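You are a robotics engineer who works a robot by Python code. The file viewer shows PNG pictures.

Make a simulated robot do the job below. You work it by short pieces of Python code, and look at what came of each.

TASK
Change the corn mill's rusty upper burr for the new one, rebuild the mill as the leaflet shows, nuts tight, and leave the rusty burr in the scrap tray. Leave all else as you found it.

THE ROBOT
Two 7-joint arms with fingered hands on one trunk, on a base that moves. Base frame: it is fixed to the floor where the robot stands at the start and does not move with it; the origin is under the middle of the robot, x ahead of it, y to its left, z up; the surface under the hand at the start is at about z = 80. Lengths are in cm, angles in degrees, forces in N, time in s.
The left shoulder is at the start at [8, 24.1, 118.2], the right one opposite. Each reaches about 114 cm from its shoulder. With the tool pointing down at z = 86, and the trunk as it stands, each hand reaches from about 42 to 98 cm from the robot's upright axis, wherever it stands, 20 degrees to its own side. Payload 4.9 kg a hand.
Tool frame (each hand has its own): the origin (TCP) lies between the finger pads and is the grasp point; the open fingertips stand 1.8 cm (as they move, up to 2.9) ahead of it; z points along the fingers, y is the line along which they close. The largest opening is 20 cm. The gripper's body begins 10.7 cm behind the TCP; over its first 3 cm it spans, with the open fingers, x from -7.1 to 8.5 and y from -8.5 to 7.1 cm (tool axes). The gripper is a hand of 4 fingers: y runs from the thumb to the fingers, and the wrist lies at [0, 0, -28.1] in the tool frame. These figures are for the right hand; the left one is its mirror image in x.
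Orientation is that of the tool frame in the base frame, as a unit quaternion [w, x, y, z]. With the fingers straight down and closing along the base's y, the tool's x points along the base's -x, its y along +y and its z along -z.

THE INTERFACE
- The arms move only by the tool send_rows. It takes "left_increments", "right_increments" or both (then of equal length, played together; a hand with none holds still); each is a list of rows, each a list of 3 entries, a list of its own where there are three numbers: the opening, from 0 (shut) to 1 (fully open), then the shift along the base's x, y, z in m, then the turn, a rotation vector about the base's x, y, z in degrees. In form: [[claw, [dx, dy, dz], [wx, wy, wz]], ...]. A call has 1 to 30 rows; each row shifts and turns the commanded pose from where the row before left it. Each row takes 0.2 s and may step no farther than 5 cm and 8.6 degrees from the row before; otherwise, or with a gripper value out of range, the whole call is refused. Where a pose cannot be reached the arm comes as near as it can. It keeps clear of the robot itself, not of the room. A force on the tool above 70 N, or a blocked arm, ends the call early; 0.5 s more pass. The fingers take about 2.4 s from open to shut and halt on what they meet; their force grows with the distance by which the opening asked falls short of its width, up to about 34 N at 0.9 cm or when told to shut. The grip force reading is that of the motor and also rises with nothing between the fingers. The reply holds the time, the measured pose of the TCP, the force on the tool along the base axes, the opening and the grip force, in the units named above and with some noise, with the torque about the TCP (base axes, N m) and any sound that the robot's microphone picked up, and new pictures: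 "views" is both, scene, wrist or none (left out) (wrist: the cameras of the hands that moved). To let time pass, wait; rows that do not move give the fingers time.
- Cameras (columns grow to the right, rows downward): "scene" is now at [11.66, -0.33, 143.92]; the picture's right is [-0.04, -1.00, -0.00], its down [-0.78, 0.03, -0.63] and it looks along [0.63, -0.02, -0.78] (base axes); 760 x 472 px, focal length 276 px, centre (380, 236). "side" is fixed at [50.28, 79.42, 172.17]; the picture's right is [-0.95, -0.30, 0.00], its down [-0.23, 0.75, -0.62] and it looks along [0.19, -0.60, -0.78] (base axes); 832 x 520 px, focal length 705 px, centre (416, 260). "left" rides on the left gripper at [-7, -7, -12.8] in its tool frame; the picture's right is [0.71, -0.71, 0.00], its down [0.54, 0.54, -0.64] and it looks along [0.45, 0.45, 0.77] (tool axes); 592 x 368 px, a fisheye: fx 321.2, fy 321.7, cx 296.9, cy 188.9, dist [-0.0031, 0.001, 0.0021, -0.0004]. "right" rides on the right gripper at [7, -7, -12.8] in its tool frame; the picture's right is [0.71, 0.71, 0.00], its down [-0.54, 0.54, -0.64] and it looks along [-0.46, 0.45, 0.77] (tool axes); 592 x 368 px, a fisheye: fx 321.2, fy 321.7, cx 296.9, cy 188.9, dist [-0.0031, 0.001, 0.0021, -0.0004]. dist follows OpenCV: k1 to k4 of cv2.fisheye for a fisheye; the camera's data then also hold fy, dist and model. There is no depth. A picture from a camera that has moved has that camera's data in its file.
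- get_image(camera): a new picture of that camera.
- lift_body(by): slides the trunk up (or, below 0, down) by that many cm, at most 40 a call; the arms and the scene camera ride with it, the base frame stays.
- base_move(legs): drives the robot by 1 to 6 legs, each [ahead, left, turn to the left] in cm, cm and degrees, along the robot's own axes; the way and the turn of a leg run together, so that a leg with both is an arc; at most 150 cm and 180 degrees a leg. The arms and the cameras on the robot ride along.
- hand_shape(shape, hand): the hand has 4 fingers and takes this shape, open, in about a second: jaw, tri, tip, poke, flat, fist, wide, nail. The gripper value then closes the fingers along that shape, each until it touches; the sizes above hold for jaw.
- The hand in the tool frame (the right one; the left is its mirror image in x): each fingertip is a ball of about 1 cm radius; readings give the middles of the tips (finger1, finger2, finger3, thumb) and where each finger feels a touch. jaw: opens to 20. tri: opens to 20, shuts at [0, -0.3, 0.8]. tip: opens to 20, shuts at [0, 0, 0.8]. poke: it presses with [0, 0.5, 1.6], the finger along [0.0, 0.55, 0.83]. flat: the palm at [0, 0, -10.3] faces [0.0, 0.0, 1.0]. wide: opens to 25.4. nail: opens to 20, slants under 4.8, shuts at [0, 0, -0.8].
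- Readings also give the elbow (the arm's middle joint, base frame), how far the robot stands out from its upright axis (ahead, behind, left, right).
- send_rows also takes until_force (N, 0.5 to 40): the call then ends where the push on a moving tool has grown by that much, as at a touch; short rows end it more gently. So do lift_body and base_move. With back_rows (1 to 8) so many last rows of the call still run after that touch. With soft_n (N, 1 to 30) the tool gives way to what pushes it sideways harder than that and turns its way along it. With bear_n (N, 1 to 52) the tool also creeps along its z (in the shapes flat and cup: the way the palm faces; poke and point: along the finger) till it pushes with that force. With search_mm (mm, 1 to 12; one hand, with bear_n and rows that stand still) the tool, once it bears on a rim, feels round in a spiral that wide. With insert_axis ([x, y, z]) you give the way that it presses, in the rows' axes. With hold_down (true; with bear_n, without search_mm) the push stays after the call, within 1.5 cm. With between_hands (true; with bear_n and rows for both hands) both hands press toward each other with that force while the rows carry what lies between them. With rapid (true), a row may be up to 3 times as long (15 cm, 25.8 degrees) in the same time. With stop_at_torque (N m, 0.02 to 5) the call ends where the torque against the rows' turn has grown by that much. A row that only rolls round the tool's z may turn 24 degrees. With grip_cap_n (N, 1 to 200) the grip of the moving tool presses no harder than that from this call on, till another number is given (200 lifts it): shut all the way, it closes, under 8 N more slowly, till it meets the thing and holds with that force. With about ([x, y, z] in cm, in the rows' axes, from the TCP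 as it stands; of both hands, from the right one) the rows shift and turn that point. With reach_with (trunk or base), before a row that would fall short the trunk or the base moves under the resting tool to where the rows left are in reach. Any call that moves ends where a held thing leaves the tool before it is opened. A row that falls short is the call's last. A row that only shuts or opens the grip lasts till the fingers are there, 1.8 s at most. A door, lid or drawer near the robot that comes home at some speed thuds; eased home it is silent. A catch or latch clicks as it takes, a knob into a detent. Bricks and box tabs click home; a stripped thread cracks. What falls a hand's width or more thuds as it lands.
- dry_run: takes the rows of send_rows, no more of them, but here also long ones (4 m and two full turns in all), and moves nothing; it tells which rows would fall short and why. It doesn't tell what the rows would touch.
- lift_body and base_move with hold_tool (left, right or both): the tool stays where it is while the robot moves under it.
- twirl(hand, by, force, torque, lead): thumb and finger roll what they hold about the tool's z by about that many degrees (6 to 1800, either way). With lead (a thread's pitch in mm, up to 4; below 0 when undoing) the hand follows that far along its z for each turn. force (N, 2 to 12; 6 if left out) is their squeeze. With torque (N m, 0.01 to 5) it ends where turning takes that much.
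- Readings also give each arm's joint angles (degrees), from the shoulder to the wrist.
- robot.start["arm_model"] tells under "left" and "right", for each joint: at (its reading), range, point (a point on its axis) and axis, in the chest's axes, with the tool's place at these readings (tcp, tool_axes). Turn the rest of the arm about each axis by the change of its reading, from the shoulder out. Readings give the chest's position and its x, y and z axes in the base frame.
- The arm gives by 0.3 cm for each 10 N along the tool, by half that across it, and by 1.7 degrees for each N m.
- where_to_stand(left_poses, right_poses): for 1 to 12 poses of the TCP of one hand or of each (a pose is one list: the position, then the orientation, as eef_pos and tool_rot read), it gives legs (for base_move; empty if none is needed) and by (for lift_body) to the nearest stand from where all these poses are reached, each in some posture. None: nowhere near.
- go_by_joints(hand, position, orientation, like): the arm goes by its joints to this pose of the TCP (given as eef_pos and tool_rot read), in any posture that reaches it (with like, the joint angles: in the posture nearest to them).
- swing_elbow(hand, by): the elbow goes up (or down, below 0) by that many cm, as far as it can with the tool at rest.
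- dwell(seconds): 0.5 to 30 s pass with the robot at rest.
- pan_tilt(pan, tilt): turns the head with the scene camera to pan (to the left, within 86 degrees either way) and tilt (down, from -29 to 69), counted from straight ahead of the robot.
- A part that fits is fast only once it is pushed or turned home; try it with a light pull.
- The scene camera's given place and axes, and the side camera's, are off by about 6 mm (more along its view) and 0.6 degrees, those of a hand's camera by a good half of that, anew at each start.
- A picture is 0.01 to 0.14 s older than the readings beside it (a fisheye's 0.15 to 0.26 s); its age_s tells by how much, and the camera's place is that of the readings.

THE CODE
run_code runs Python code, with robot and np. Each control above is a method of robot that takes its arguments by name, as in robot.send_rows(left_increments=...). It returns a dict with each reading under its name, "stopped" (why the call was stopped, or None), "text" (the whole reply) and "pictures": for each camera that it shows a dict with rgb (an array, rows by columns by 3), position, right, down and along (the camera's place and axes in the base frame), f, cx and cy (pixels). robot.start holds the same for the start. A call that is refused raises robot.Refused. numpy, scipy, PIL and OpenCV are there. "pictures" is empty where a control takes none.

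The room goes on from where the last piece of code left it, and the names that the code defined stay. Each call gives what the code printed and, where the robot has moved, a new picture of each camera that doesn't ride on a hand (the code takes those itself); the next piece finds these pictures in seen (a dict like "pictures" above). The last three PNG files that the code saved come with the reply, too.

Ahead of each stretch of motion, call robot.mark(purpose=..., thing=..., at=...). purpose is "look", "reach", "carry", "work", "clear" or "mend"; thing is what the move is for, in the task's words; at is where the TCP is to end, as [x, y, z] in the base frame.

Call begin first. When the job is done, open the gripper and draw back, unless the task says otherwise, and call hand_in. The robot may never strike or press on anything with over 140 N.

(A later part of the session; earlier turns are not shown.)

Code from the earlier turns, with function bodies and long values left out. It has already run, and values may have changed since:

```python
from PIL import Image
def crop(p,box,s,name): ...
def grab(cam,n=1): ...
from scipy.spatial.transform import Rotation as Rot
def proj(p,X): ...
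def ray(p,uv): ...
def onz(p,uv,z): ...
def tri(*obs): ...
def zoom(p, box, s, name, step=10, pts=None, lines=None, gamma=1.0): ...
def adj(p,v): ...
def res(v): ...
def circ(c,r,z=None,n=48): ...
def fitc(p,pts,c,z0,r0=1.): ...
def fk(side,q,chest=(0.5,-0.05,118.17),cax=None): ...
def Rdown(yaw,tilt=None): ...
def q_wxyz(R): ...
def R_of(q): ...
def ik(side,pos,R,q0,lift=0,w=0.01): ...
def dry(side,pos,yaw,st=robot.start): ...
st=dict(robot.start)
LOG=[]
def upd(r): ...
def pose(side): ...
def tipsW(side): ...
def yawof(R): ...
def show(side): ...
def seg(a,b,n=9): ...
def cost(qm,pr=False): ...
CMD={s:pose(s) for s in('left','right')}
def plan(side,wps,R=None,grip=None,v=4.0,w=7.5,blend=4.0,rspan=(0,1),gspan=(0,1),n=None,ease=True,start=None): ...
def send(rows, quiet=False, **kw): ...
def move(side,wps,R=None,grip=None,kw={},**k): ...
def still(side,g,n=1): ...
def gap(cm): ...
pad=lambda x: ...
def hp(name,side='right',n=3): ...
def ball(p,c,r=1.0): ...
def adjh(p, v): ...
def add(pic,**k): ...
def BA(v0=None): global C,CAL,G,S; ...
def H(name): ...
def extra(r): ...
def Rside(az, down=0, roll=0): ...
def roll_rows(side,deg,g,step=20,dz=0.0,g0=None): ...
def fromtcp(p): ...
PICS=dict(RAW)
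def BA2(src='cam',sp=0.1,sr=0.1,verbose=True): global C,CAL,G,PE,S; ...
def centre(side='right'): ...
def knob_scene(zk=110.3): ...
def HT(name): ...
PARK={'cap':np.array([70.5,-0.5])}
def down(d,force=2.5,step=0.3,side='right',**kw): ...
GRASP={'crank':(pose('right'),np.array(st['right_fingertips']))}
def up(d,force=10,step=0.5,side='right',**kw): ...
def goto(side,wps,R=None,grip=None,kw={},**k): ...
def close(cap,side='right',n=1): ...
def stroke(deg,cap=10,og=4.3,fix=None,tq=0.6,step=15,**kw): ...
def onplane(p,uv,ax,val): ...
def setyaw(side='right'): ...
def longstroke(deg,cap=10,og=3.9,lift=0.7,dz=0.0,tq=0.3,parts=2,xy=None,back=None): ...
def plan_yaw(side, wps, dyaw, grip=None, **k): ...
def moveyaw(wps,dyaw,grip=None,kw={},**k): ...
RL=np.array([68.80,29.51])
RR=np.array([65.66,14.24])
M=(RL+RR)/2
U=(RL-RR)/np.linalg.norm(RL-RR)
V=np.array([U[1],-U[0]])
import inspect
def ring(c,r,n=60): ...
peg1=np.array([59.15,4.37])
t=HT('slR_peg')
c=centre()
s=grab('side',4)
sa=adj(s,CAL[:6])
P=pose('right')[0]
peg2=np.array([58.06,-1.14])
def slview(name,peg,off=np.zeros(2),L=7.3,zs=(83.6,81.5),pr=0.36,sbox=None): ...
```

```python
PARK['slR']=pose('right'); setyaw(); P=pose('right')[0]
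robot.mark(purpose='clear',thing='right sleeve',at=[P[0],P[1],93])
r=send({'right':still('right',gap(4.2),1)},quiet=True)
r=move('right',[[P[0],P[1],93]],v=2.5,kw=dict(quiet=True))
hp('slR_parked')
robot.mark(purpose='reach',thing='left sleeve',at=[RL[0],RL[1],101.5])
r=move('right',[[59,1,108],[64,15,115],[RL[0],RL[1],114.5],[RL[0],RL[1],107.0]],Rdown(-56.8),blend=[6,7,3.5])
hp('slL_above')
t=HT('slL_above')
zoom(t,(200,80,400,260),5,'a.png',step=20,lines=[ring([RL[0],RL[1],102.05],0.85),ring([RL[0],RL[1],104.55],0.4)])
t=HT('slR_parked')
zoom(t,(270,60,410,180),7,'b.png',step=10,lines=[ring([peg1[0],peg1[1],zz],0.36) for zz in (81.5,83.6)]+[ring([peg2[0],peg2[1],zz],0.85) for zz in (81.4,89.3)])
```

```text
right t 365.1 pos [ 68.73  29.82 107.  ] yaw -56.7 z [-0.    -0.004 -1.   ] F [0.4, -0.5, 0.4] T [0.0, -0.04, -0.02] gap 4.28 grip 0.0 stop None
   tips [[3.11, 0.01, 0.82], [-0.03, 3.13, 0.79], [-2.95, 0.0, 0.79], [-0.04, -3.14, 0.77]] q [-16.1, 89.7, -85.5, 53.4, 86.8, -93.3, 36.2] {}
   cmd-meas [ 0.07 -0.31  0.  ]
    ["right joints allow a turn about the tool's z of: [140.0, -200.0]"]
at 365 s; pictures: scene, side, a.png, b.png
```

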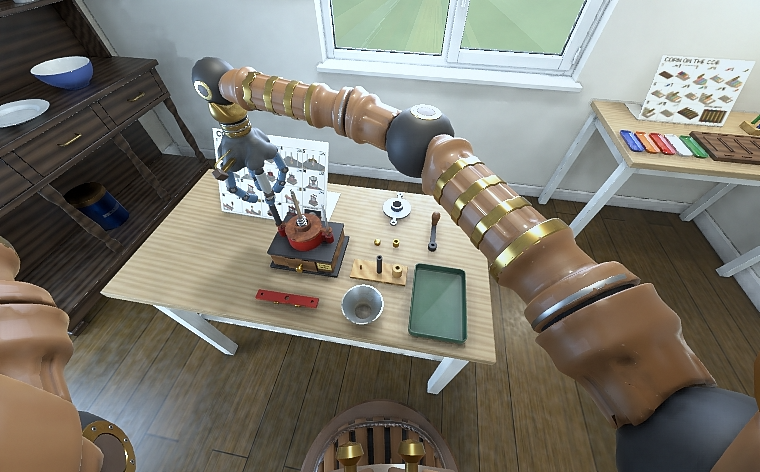

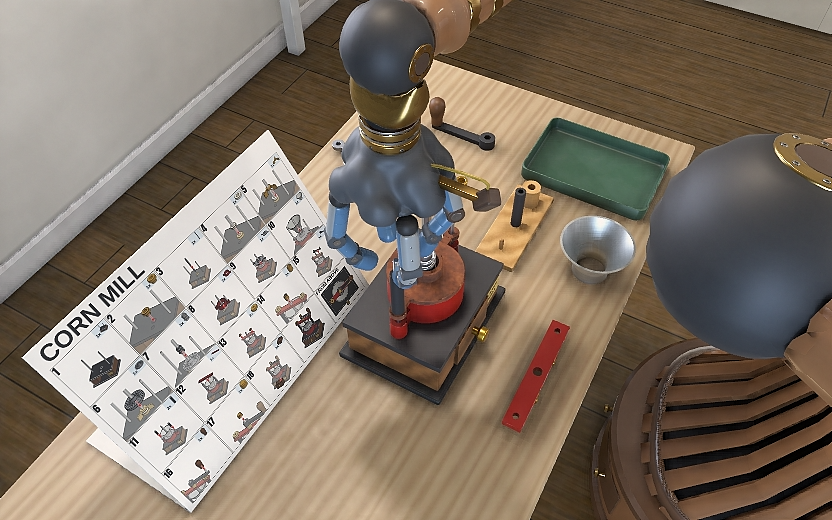

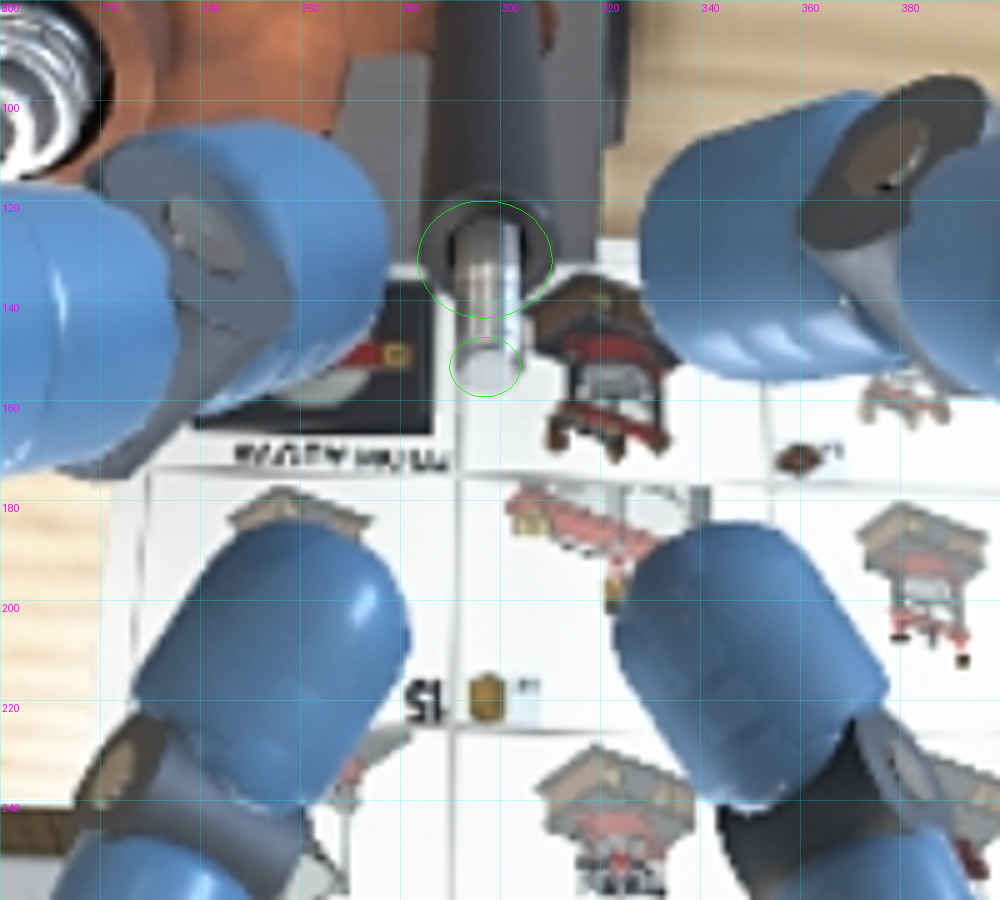

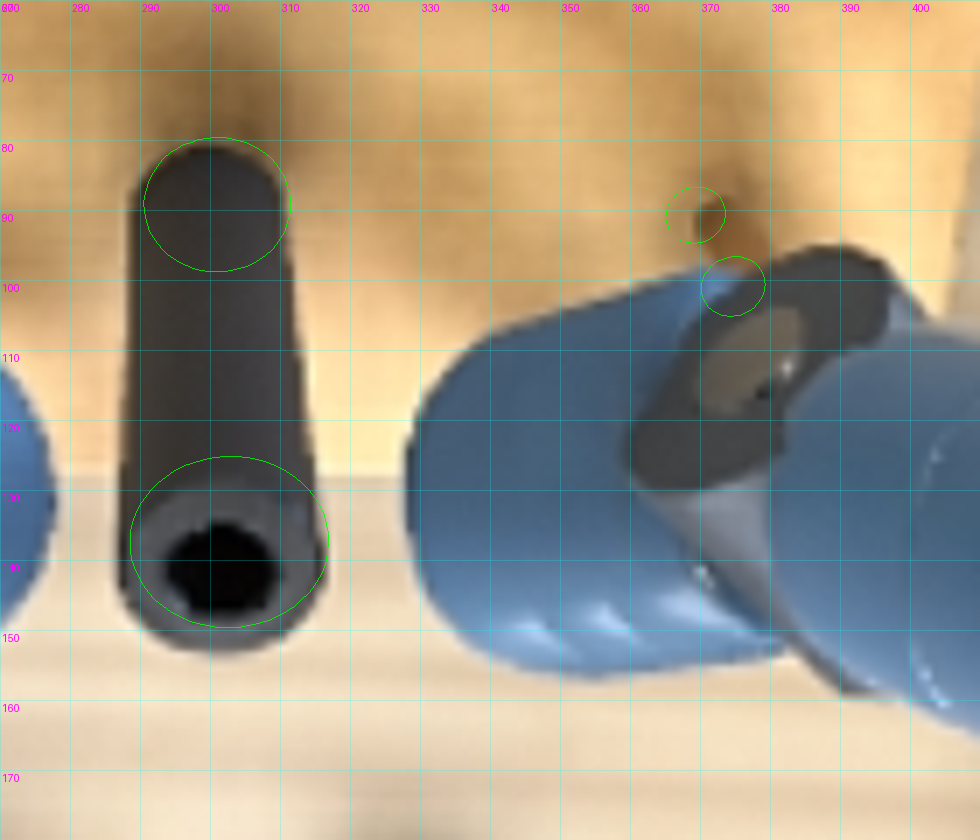

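```python
t=HT('slR_parked')
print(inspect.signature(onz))
pk=onz(t,(373.3,92.5),81.5); print(pk)
peg1=np.array(pk).ravel()[:2]
r=goto('right',[[RL[0],RL[1],101.5]],None,gap(3.8),kw=dict(until_force=4),v=1.5)
if not r['stopped']:
    r=close(8); c=centre(); GRASP['slL']=pose('right')
    hp('slL_grip')
    robot.mark(purpose='carry',thing='left sleeve',at=[peg1[0],peg1[1],88.7])
    P=CMD['right'][0]
    r=move('right',[[P[0],P[1],113.5]],kw=dict(until_force=6),v=2.5); centre()
    if not r['stopped']:
        hp('slL_up')
        r=move('right',[[62,25,116.5],[peg1[0]-1,peg1[1]+3,112],[peg1[0],peg1[1],101],[peg1[0],peg1[1],91.6]],blend=5)
        slview('slL_peg',peg1,0*V[:2])
```

```text
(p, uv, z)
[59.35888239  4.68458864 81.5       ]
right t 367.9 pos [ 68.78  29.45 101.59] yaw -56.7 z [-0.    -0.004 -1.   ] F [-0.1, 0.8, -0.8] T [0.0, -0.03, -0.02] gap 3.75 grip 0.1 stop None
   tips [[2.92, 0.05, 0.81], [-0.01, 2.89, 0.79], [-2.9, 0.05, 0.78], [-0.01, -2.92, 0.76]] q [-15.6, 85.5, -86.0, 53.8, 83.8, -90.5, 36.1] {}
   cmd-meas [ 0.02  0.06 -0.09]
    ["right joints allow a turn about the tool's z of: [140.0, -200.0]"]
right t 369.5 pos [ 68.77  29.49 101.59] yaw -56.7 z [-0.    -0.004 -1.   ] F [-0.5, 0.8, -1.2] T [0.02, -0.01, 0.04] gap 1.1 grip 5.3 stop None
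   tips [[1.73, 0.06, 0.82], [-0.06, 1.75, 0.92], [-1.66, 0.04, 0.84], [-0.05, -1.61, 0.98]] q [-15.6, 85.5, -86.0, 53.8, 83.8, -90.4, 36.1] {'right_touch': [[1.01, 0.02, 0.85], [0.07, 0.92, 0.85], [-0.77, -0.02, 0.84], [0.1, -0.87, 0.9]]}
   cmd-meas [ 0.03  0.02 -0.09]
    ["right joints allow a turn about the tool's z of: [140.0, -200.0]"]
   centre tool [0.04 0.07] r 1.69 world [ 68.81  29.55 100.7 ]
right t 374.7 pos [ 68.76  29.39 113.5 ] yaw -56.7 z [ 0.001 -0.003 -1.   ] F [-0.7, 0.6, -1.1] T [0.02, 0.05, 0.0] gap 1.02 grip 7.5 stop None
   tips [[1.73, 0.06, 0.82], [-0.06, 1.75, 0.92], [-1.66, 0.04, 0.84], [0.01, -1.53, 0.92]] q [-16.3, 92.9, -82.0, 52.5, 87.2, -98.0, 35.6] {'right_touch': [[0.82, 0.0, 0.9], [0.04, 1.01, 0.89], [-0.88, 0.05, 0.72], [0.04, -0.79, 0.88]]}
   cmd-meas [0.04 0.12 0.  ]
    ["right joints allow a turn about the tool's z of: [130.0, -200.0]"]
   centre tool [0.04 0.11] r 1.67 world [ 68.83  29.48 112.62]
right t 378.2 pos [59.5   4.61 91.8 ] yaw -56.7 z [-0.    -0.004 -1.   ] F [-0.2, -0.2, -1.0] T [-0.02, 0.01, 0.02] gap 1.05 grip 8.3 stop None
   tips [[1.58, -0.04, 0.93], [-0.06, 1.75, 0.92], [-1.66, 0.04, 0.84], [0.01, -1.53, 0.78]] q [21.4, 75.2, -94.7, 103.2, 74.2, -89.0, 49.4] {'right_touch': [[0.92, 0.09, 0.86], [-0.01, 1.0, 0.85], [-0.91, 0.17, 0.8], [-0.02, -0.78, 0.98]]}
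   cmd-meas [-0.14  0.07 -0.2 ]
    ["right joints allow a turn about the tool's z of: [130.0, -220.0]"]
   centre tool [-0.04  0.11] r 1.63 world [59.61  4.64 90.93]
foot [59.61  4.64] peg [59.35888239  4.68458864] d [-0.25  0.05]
at 378 s; pictures: scene, side, a.png
```

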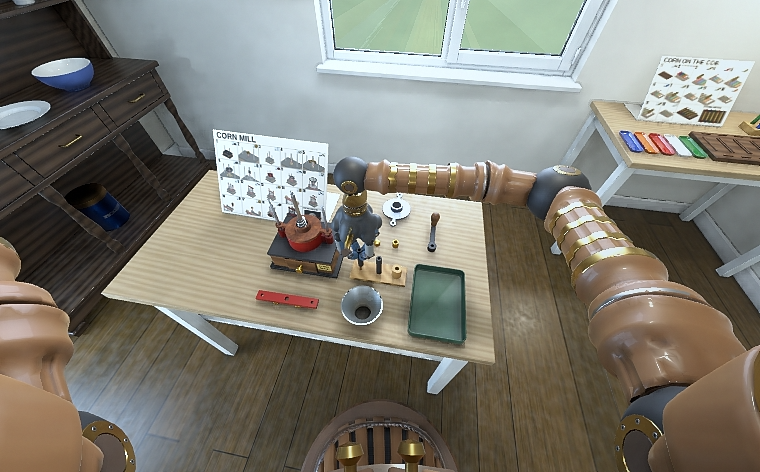

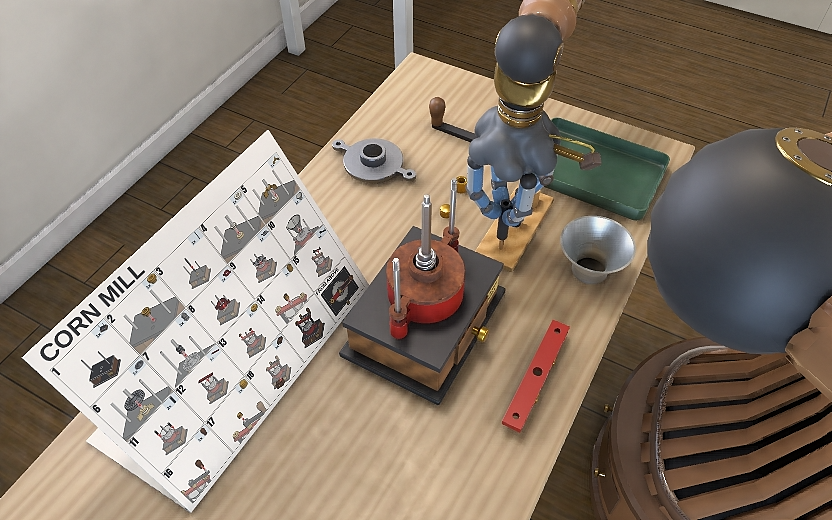

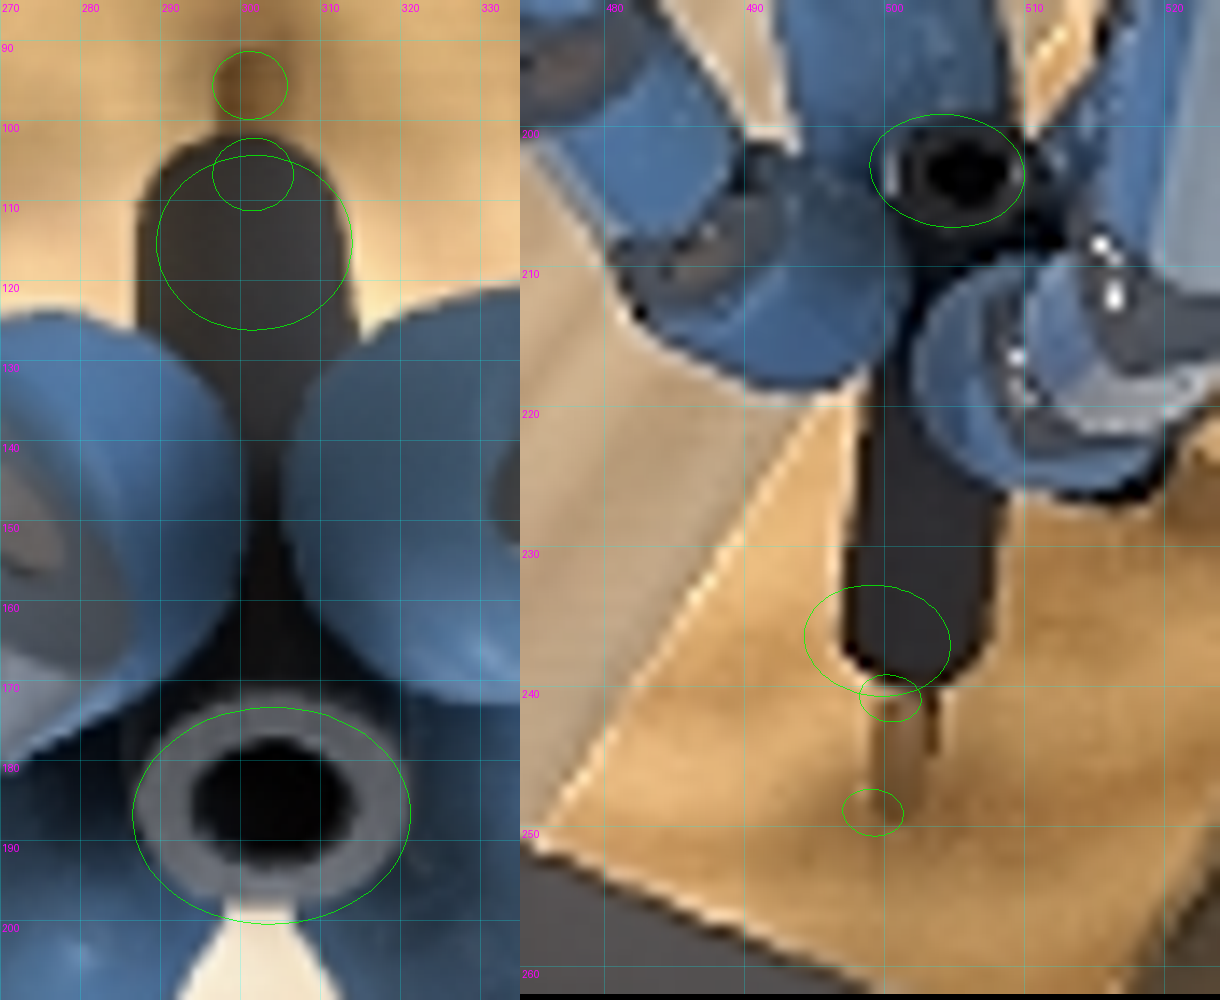

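```python
P=pose('right')[0]
r=goto('right',[[P[0]-0.03,P[1]+0.16,91.45]])
r=down(3.2,force=2.5,step=0.3)
slview('slL_peg3',peg1,-0.17*V[:2]-0.15*U[:2],L=7.5)
```

```text
right t 378.7 pos [59.37  4.75 91.27] yaw -56.7 z [-0.    -0.004 -1.   ] F [-0.3, 0.7, -0.6] T [0.01, 0.0, 0.0] gap 1.06 grip 8.3 stop None
   tips [[1.58, -0.04, 0.93], [-0.06, 1.75, 0.92], [-1.66, 0.04, 0.84], [0.01, -1.53, 0.78]] q [21.1, 74.9, -94.9, 102.8, 73.9, -88.8, 49.3] {'right_touch': [[0.9, 0.15, 0.96], [0.05, 1.03, 0.87], [-0.87, 0.11, 0.79], [-0.02, -0.81, 0.95]]}
   cmd-meas [0.1  0.02 0.18]
    ["right joints allow a turn about the tool's z of: [130.0, -220.0]"]
right t 381.2 pos [59.28  4.77 88.85] yaw -56.7 z [-0.    -0.004 -1.   ] F [-0.8, 0.3, 1.1] T [0.0, 0.01, 0.02] gap 1.02 grip 8.0 stop stopped in row 10 (right hand): the force on the tool changed by as much as was asked; the commanded pose now lies on the row's line, as far along as the tool got
   tips [[1.58, -0.04, 0.93], [-0.06, 1.75, 0.92], [-1.66, 0.04, 0.84], [0.06, -1.55, 0.95]] q [21.2, 73.1, -96.2, 101.8, 71.9, -87.6, 48.8] {'right_touch': [[0.91, 0.08, 0.85], [0.01, 0.97, 0.89], [-0.91, 0.14, 0.78], [-0.05, -0.76, 0.95]]}
   cmd-meas [0. 0. 0.]
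    ["right joints allow a turn about the tool's z of: [140.0, -220.0]", "stopped in row 10 (right hand): the force on the tool changed by as much as was asked; the commanded pose now lies on the row's line, as far along as the tool got"]
   centre tool [-0.04  0.1 ] r 1.64 world [59.38  4.79 87.94]
foot [59.19  4.68] peg [59.35888239  4.68458864] d [0.17 0.01]
at 381 s; pictures: scene, side, a.png
```

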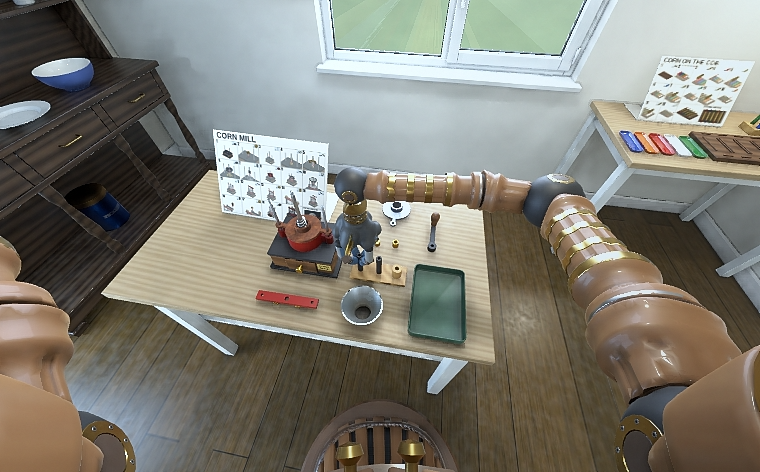

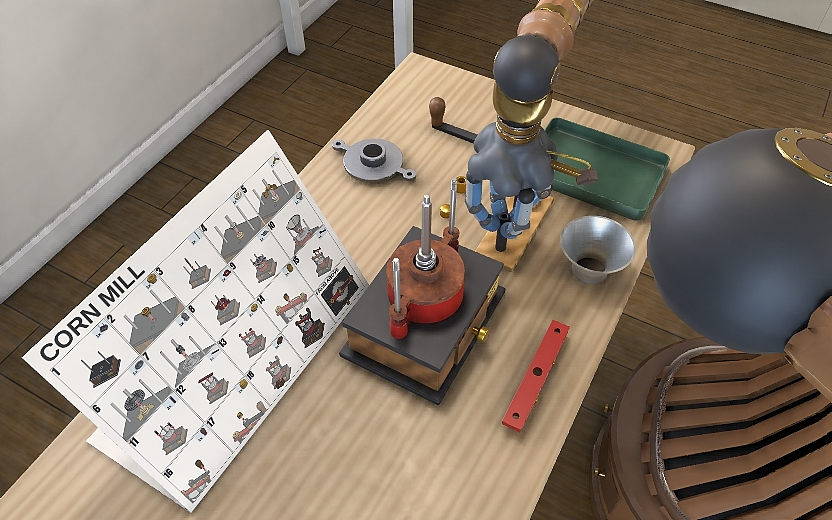

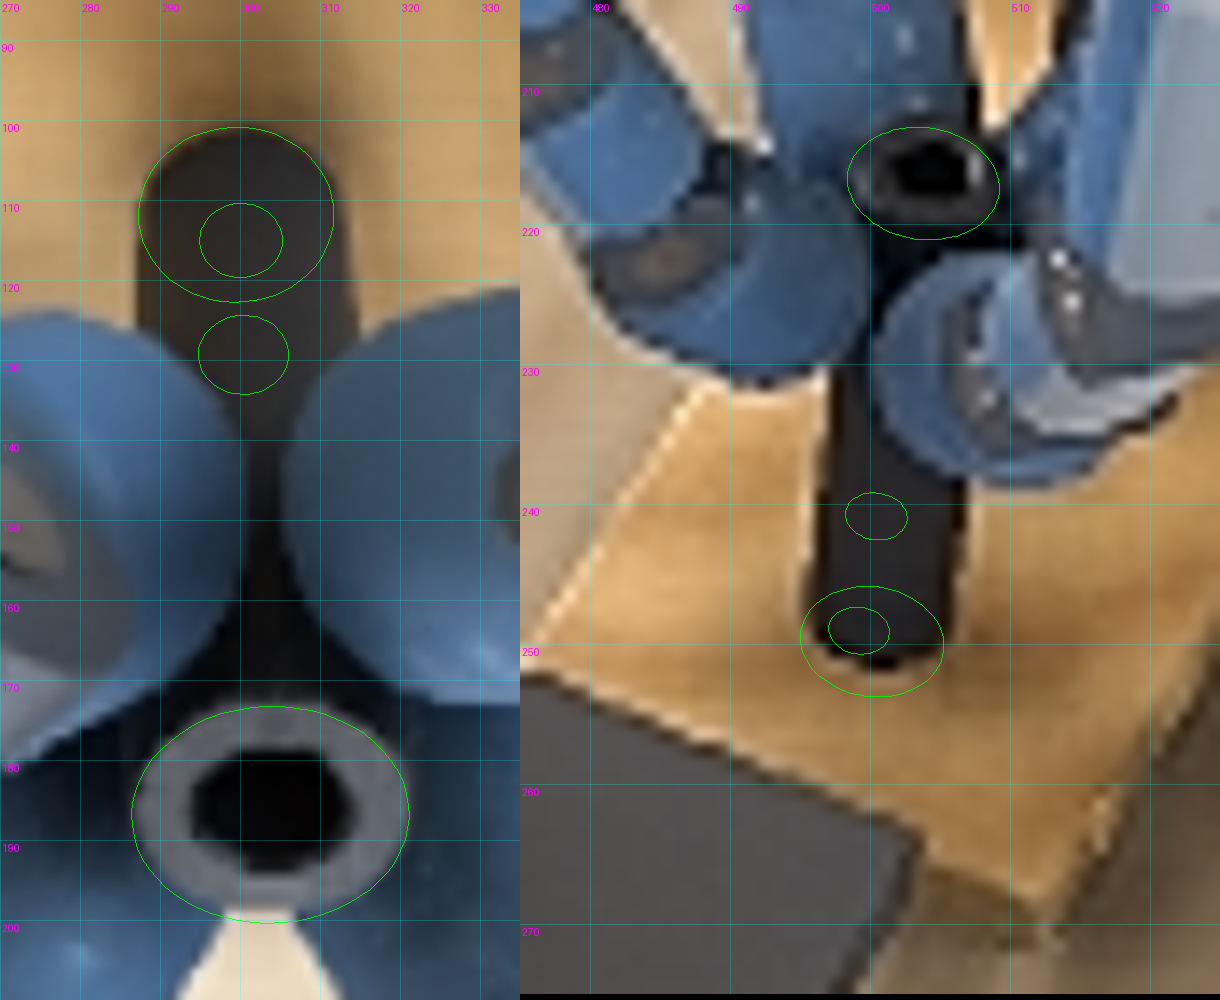

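```python
s=grab('side',8); PICS['s_burr']=s; sa=adj(s,CAL[:6])
ln=[ring([M[0],M[1],94.1],5.37),ring([M[0],M[1],96.0],2.375)]
zoom(sa,(375,180,480,350),7,'a.png',step=0,gamma=0.8)
t=HT('hop_above'); zoom(t,(190,0,410,110),6,'b.png',step=0,gamma=0.8)
t=HT('slR_up'); zoom(t,(270,0,470,130),6,'c.png',step=0,gamma=0.8)
```

```text
at 381 s; pictures: a.png, b.png, c.png
```

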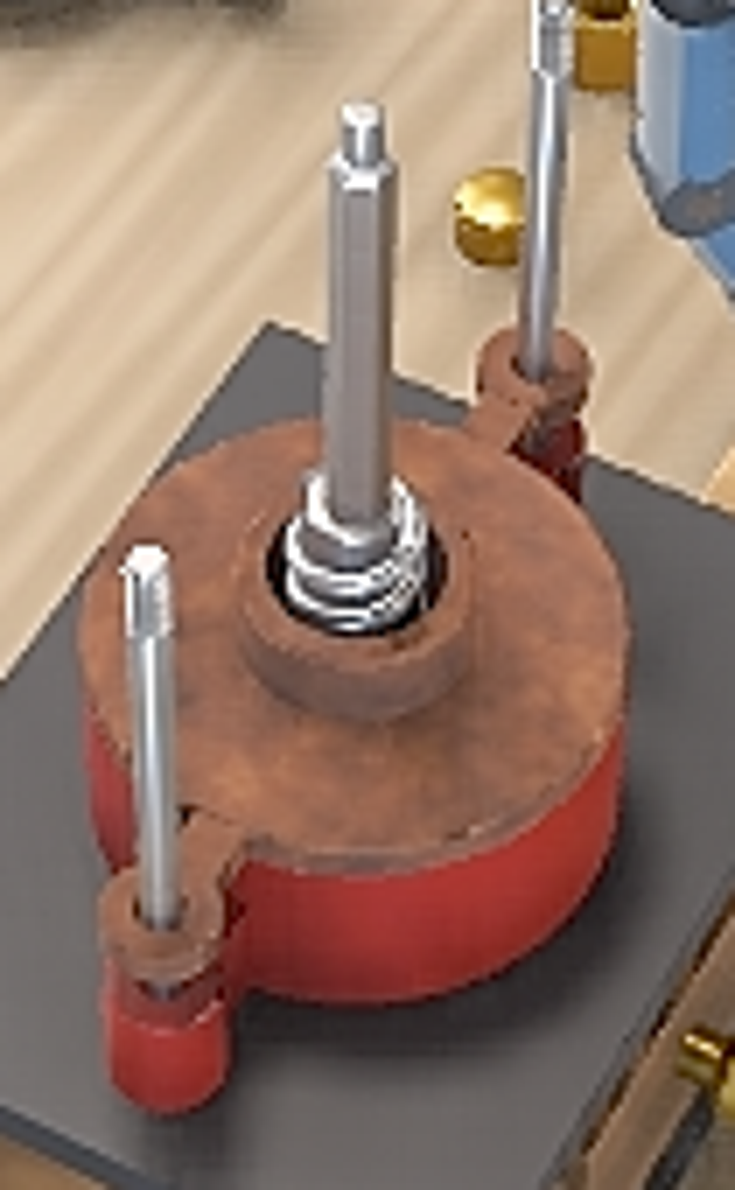

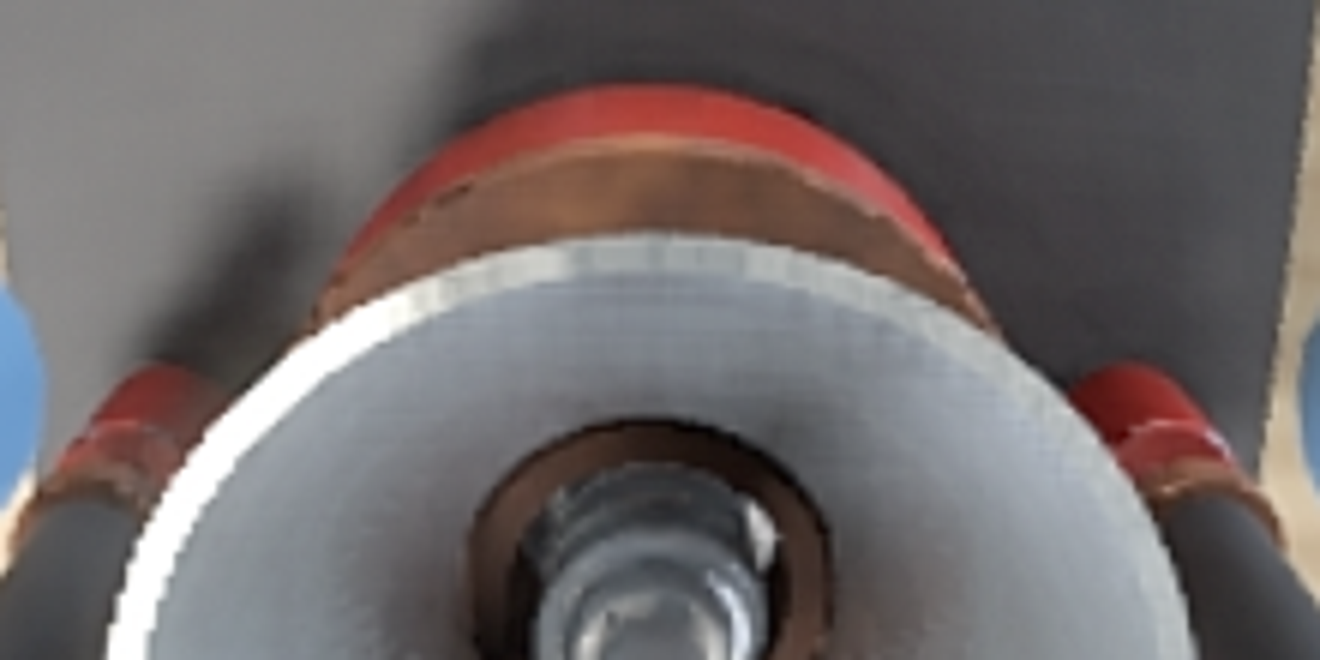

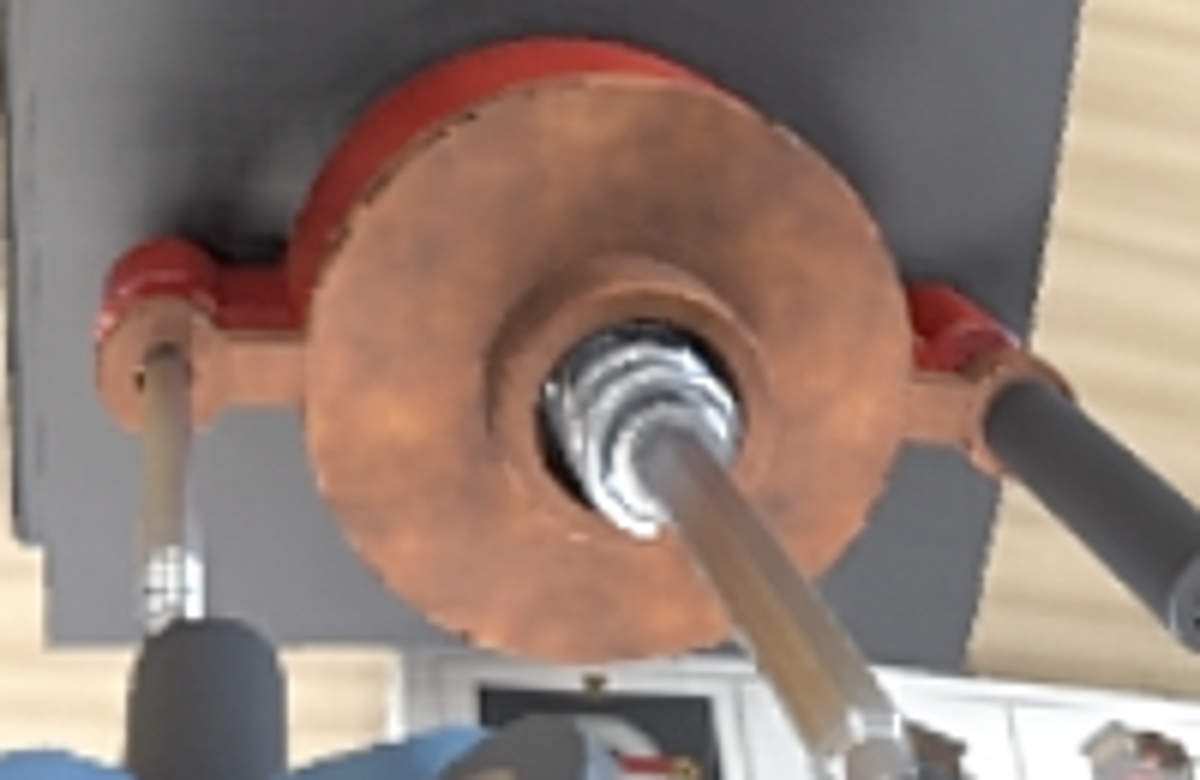

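```python
def toolring(P,R,z,r,n=72):
    t=np.linspace(0,2*np.pi,n); return P+R.apply(np.c_[r*np.cos(t),r*np.sin(t),np.full(n,z)])
Ph=np.array([67.31,21.89,106.04]); Rh=Rdown(-57)
sa=adj(PICS['side_hop'],CAL[:6])
A=zoom(sa,(340,80,540,290),5,'a.png',step=0,gamma=0.7,lines=[toolring(Ph,Rh,-10.3,5.5),toolring(Ph,Rh,-10.3,6.9)],pts=[Ph+Rh.apply(v) for v in ([5.5,0,-10.9],[0,5.5,-10.9],[-5.5,0,-10.9],[0,-5.5,-10.9],[0,8,0.8],[8,0,0.8],[-8,0,0.8],[0,-8,0.8])])
sc=PICS['scene_hop']
print(CAL.round(3))
B=zoom(adj(sc,CAL[6:12]),(235,110,340,235),8,'b.png',step=0,gamma=0.7,lines=[toolring(Ph,Rh,-10.3,5.5),toolring(Ph,Rh,-10.3,6.9)])
t=HT('hop_above'); zoom(t,(0,180,592,368),2.5,'c.png',step=0,gamma=0.6,lines=[toolring(Ph,Rh,-10.3,5.5),toolring(Ph,Rh,-10.3,6.9),toolring(Ph,Rh,-10.3,4.5)])
```

```text
[ 0.827  0.655 -0.43  -0.05   0.224 -0.255 -0.639  0.302  0.118 -0.432
  0.44   0.276 -0.393  0.192  0.02   0.973  0.336  0.052]
at 381 s; pictures: a.png, b.png, c.png
```

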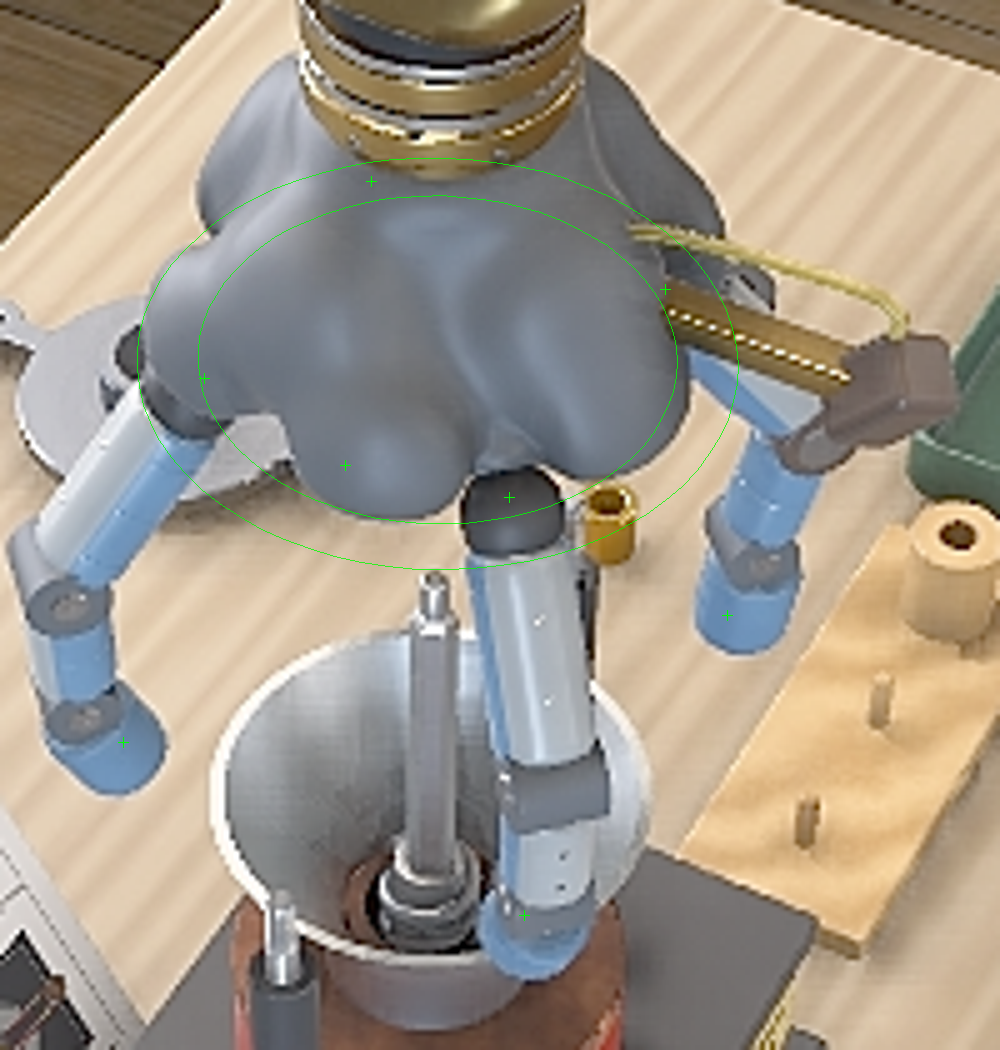

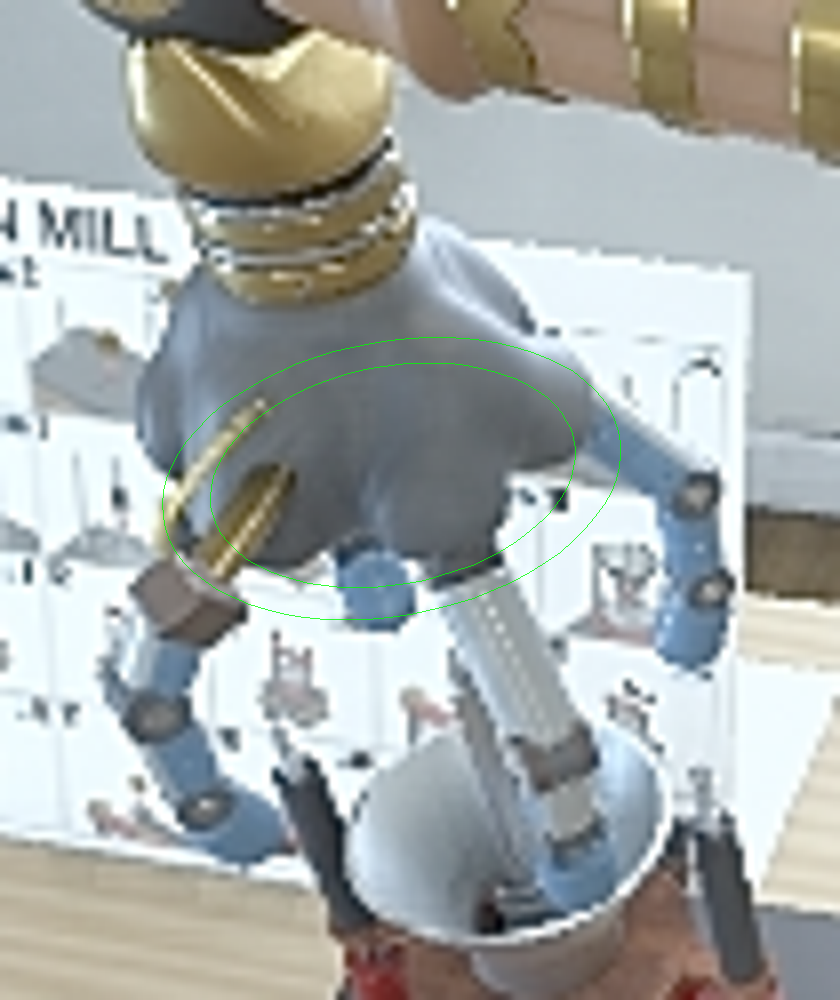

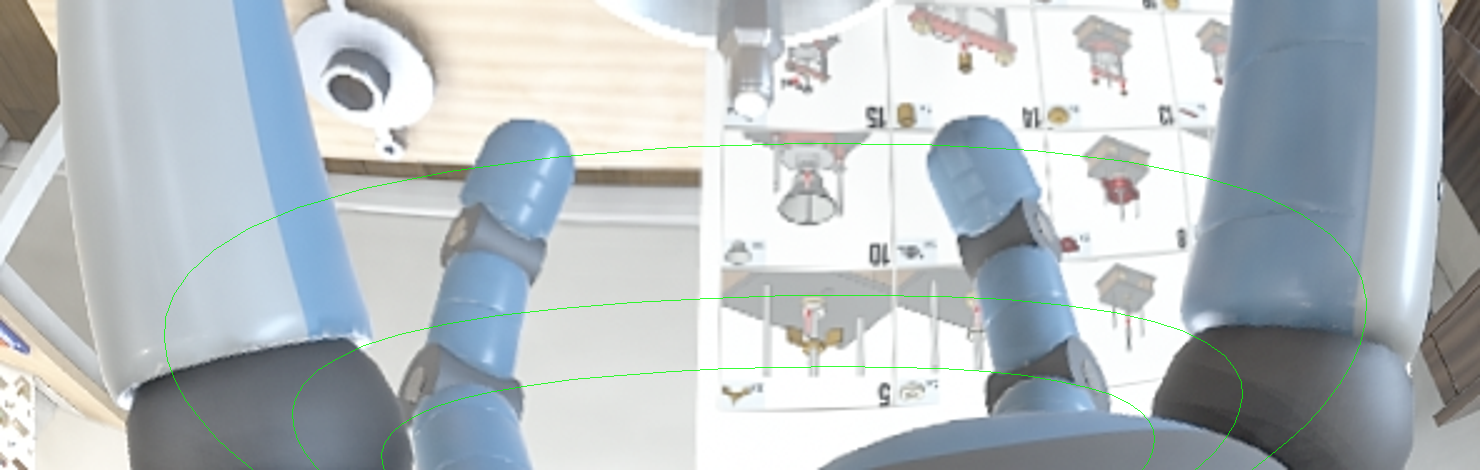

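```python
obs={'hop_above':((152,189),(317,137),(1050,196),(920,112)),'hop_grip':((196,200),(372,175),(1000,213),(858,147)),'hop_up':((287,236),(458,238),(921,245),(773,208)),'slR_up':((403,305),(540,297),(830,307),(698,273))}
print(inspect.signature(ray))
for n,o in obs.items():
    t=HT(n); P,R=PICS[n]['tcp']; out=[]
    for k,uv in enumerate(o):
        d=ray(t,np.array(uv)/2.); 
        if isinstance(d,tuple): d=d[1]
        d=R.inv().apply(np.array(d).ravel()); o0=R.inv().apply(np.array(t['position'])-P)
        for w in (1.15,):
            if k<2: s=(w-o0[0])/d[0]; x=o0+s*d; out.append((round(-x[1],2),round(x[2],2)))
            else: s=(-w-o0[1])/d[1]; x=o0+s*d; out.append((round(x[0],2),round(x[2],2)))
    print(n,'thumb tip',PICS[n]['tips'][3],'PIP',out[0],'DIP',out[1],'| f1 tip',PICS[n]['tips'][0],'PIP',out[2],'DIP',out[3])
print(st['left_fingertips'],st['left_finger_gap'])
for l in LOG:
    tp=l.get('right_fingertips')
    if tp and abs(tp[0][0])>12: print(l['time_s'],tp,l['right_finger_gap'])
seenl=set()
for l in LOG:
    tp=l.get('left_fingertips')
    if tp and abs(tp[0][0])>12 and round(l['left_finger_gap']) not in seenl: print('L',l['time_s'],tp,l['left_finger_gap']); seenl.add(round(l['left_finger_gap']))
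```

```text
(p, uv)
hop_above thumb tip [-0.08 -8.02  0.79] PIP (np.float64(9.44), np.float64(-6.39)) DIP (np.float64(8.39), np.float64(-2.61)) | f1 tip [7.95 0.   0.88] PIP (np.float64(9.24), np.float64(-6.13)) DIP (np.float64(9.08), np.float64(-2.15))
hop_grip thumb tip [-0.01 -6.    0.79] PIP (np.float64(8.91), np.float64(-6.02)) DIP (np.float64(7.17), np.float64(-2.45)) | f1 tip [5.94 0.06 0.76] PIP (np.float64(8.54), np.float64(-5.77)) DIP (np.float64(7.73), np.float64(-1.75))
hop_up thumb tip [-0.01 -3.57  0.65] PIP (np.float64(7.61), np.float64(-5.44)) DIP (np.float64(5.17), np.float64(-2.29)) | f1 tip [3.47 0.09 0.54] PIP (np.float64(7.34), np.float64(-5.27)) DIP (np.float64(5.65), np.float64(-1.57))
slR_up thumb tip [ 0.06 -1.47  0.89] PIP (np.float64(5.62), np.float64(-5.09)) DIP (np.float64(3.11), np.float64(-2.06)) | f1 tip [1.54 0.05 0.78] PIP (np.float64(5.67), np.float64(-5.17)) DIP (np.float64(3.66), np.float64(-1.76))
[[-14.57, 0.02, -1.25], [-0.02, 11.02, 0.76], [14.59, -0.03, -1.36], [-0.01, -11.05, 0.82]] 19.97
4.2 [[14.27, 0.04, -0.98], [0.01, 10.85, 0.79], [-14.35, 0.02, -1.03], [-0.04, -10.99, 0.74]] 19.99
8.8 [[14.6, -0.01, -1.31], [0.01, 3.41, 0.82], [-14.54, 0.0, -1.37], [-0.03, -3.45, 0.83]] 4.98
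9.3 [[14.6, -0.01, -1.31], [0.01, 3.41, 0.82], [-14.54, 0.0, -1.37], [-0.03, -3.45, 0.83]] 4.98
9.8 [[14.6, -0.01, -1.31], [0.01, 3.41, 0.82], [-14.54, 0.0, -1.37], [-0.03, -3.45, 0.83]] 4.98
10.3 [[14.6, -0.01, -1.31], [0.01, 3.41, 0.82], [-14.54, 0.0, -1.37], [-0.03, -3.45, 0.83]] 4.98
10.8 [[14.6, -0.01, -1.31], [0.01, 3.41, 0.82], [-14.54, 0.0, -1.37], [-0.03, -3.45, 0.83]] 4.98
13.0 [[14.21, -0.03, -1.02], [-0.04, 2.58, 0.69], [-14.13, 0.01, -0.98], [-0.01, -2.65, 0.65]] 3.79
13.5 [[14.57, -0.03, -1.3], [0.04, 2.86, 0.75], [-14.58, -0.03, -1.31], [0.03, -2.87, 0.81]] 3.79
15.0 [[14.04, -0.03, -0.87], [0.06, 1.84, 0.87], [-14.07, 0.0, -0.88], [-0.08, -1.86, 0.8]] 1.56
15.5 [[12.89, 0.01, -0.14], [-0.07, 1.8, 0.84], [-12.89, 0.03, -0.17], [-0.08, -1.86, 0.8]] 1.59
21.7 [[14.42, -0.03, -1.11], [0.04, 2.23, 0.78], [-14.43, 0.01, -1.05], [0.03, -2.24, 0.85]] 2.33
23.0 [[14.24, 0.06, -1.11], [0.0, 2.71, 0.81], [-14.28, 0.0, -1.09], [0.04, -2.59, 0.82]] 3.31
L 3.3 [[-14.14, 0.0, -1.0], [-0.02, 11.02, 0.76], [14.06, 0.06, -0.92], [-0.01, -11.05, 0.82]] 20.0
at 381 s; pictures: none, as the robot has not moved
```

```python
rr=[1.0,1.5,3.5,6,8,11]; PIPr=[5.2,5.65,7.5,8.8,9.4,10.2]; PIPz=[-5.1,-5.1,-5.35,-5.95,-6.3,-7.0]; DIPr=[2.9,3.4,5.4,7.45,8.7,10.8]; DIPz=[-1.9,-1.9,-1.9,-2.1,-2.4,-2.6]
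def fpts(r,spare=None):
    if spare is not None:
        a=np.radians(spare); J=np.array([[5.5+L*np.sin(a),-11.7+L*np.cos(a)] for L in (0,6.6,10.55,13.8)])
    else: J=np.array([[5.5,-11.7],[np.interp(r,rr,PIPr),np.interp(r,rr,PIPz)],[np.interp(r,rr,DIPr),np.interp(r,rr,DIPz)],[r,0.8]])
    rad=[1.4,1.3,1.15,1.0]; out=[]
    for i in range(3):
        for t in np.linspace(0,1,12): out.append(np.r_[J[i]*(1-t)+J[i+1]*t,rad[i]*(1-t)+rad[i+1]*t])
    return np.array(out)
def handpts(rs,spare=None):
    dirs=[(1,0),(0,1),(-1,0),(0,-1)]; out=[]
    for k,d in enumerate(dirs):
        f=fpts(rs[k],spare if k in(0,2) else None); out.append(np.c_[f[:,0]*d[0],f[:,0]*d[1],f[:,1],f[:,2]])
    return out
def dcyl(X,c,r,z0,z1):
    dr=np.linalg.norm(X[:,:2]-np.array(c)[:2],axis=1)-r; dz=np.maximum(z0-X[:,2],X[:,2]-z1)
    return np.where((dr<0)&(dz<0),np.maximum(dr,dz),np.hypot(np.maximum(dr,0),np.maximum(dz,0)))
OBS={'shaft':(M,0.58,90,107.6),'stub':(M,0.35,107,108.9),'rodL':(RL,0.4,90,104.55),'rodR':(RR,0.4,90,104.55),'earL':(RL,1.15,88,94.1),'earR':(RR,1.15,88,94.1),'flange':(M,5.37,88,94.1),'feeder':(M,1.4,90,97.8)}
def pinchpose(psi,th,phi,e,zc,cen=M,yaw0=-11.6):
    R0=Rdown(yaw0+psi); Y=R0.apply([0,1,0]); X=R0.apply([1,0,0])
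    # lean: wrist toward +x (tool), roll: wrist toward -sign(e) y
    R=Rot.from_rotvec(np.radians(phi)*np.cross([0,0,1],-Y))*Rot.from_rotvec(np.radians(th)*np.cross([0,0,1],X))*R0
    C=np.array([cen[0],cen[1],zc]); P=C-R.apply([0,e,0.8]); return P,R
def clear(P,R,rs,spare,palm=6.9):
    res={}
    H=handpts(rs,spare)
    for k,h in enumerate(H):
        X=P+R.apply(h[:,:3])
        for n,o in OBS.items(): res[(k,n)]=(dcyl(X,*o)-h[:,3]).min()
    for n in('shaft','stub','rodL','rodR'):
        c,r,z0,z1=OBS[n]; zz=np.linspace(z0,z1,30); X=R.inv().apply(np.c_[np.full(30,c[0]),np.full(30,c[1]),zz]-P)
        res[('palm',n)]=dcyl(X,(0,0),palm,-16.5,-10.3).min()-r
    return res
best=[]
for psi in(-20,-15,-10,-5,0,5,10,15,20):
  for th in(30,34,38,42):
    for phi in(3,5,6):
      for e in(0.6,0.9,1.2,1.5):
        P,R=pinchpose(psi,th,phi,e,95.55); ro=e+3.375+0.5
        a=clear(P,R,[0,ro,0,ro],41); b=clear(P,R,[0,3.25+e,0,3.25-e],33)
        a={k:min(a[k],b[k]) for k in a if k[1]!='flange'}
        k=min(a,key=a.get); best.append((round(a[k],2),psi,th,phi,e,k))
best.sort(key=lambda x:-x[0])
for b in best[:15]: print(b)
for th in(30,34): print([b for b in best if b[2]==th][:4])
```

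```text
(np.float64(0.34), -15, 42, 6, 1.2, (1, 'rodL'))
(np.float64(0.3), -15, 42, 5, 1.5, (3, 'earR'))
(np.float64(0.28), -15, 42, 5, 1.2, (1, 'rodL'))
(np.float64(0.27), -15, 38, 5, 1.5, (1, 'rodL'))
(np.float64(0.27), -10, 34, 6, 0.9, (2, 'shaft'))
(np.float64(0.27), -5, 34, 6, 0.9, (2, 'shaft'))
(np.float64(0.23), -15, 38, 6, 1.2, (1, 'rodL'))
(np.float64(0.23), -15, 42, 6, 0.9, (2, 'shaft'))
(np.float64(0.23), -10, 38, 6, 0.9, (2, 'shaft'))
(np.float64(0.23), -10, 42, 6, 0.9, (2, 'shaft'))
(np.float64(0.23), -5, 38, 6, 0.9, (2, 'shaft'))
(np.float64(0.23), -5, 42, 6, 0.9, (2, 'shaft'))
(np.float64(0.22), -15, 38, 6, 1.5, (3, 'earR'))
(np.float64(0.22), -15, 42, 6, 1.5, (3, 'earR'))
(np.float64(0.22), -10, 34, 5, 1.2, (3, 'earR'))
[(np.float64(-0.25), -15, 30, 6, 1.5, ('palm', 'stub')), (np.float64(-0.25), -10, 30, 6, 1.5, ('palm', 'stub')), (np.float64(-0.32), -15, 30, 5, 1.5, ('palm', 'stub')), (np.float64(-0.32), -10, 30, 5, 1.5, ('palm', 'stub'))]
[(np.float64(0.27), -10, 34, 6, 0.9, (2, 'shaft')), (np.float64(0.27), -5, 34, 6, 0.9, (2, 'shaft')), (np.float64(0.22), -10, 34, 5, 1.2, (3, 'earR')), (np.float64(0.2), -15, 34, 6, 1.5, (1, 'rodL'))]
at 381 s; pictures: none, as the robot has not moved
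```

```python
PB,RB=pinchpose(-11,36,3.5,1.3,95.55); ro=5.05
a=clear(PB,RB,[0,ro,0,ro],41); b=clear(PB,RB,[0,3.25+1.3,0,3.25-1.3],33)
print(PB.round(2),sorted([(round(v,2),k) for k,v in a.items()],key=lambda x:x[0])[:7]); print(sorted([(round(v,2),k) for k,v in b.items()],key=lambda x:x[0])[:7])
for rs,sp in(([0,ro,0,ro],41),([0,4.55,0,1.95],33)):
    print([ (PB+RB.apply(h[-1,:3])).round(2) for h in handpts(rs,sp)])
PARK['slL']=pose('right'); setyaw(); P=pose('right')[0]
rows=plan('right',[[P[0],P[1],96],[60,8,113]],blend=5,v=4.9,w=8.5)
rows2=plan('right',[PB+[-1,-2,19],PB+[0,0,15],PB],R=RB,start=(np.array([60,8,113.]),CMD['right'][1]),rspan=(0,0.45),v=4.9,w=8.5)
print(len(rows),len(rows2)); print(robot.dry_run(right_increments=rows+rows2)['text'][:800])
```

```text
[66.28 20.82 96.12] [(np.float64(0.22), (2, 'shaft')), (np.float64(0.35), (3, 'earR')), (np.float64(0.37), (2, 'stub')), (np.float64(0.44), (3, 'flange')), (np.float64(0.5), (1, 'rodL')), (np.float64(0.58), (3, 'rodR')), (np.float64(0.68), (1, 'flange'))]
[(np.float64(0.12), (2, 'shaft')), (np.float64(0.25), (3, 'flange')), (np.float64(0.34), (2, 'stub')), (np.float64(0.65), (1, 'flange')), (np.float64(0.71), (1, 'rodL')), (np.float64(0.82), ('palm', 'stub')), (np.float64(0.84), (1, 'feeder'))]
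[array([54.89, 26.06, 88.62]), array([68.67, 25.33, 95.78]), array([ 76.23,  16.05, 105.69]), array([64.79, 16.02, 95.16])]
[array([56.67, 25.32, 88.58]), array([68.48, 24.87, 95.75]), array([ 75.75,  16.37, 103.86]), array([65.98, 18.88, 95.35])]
8 16
every row is in reach
right fingertips at the last pose, as now bent (base frame): [[65.8, 21.1, 94.5], [67.6, 22.1, 95.5], [68.0, 20.0, 96.4], [66.3, 19.2, 95.3]]
at 381 s; pictures: scene, side
```

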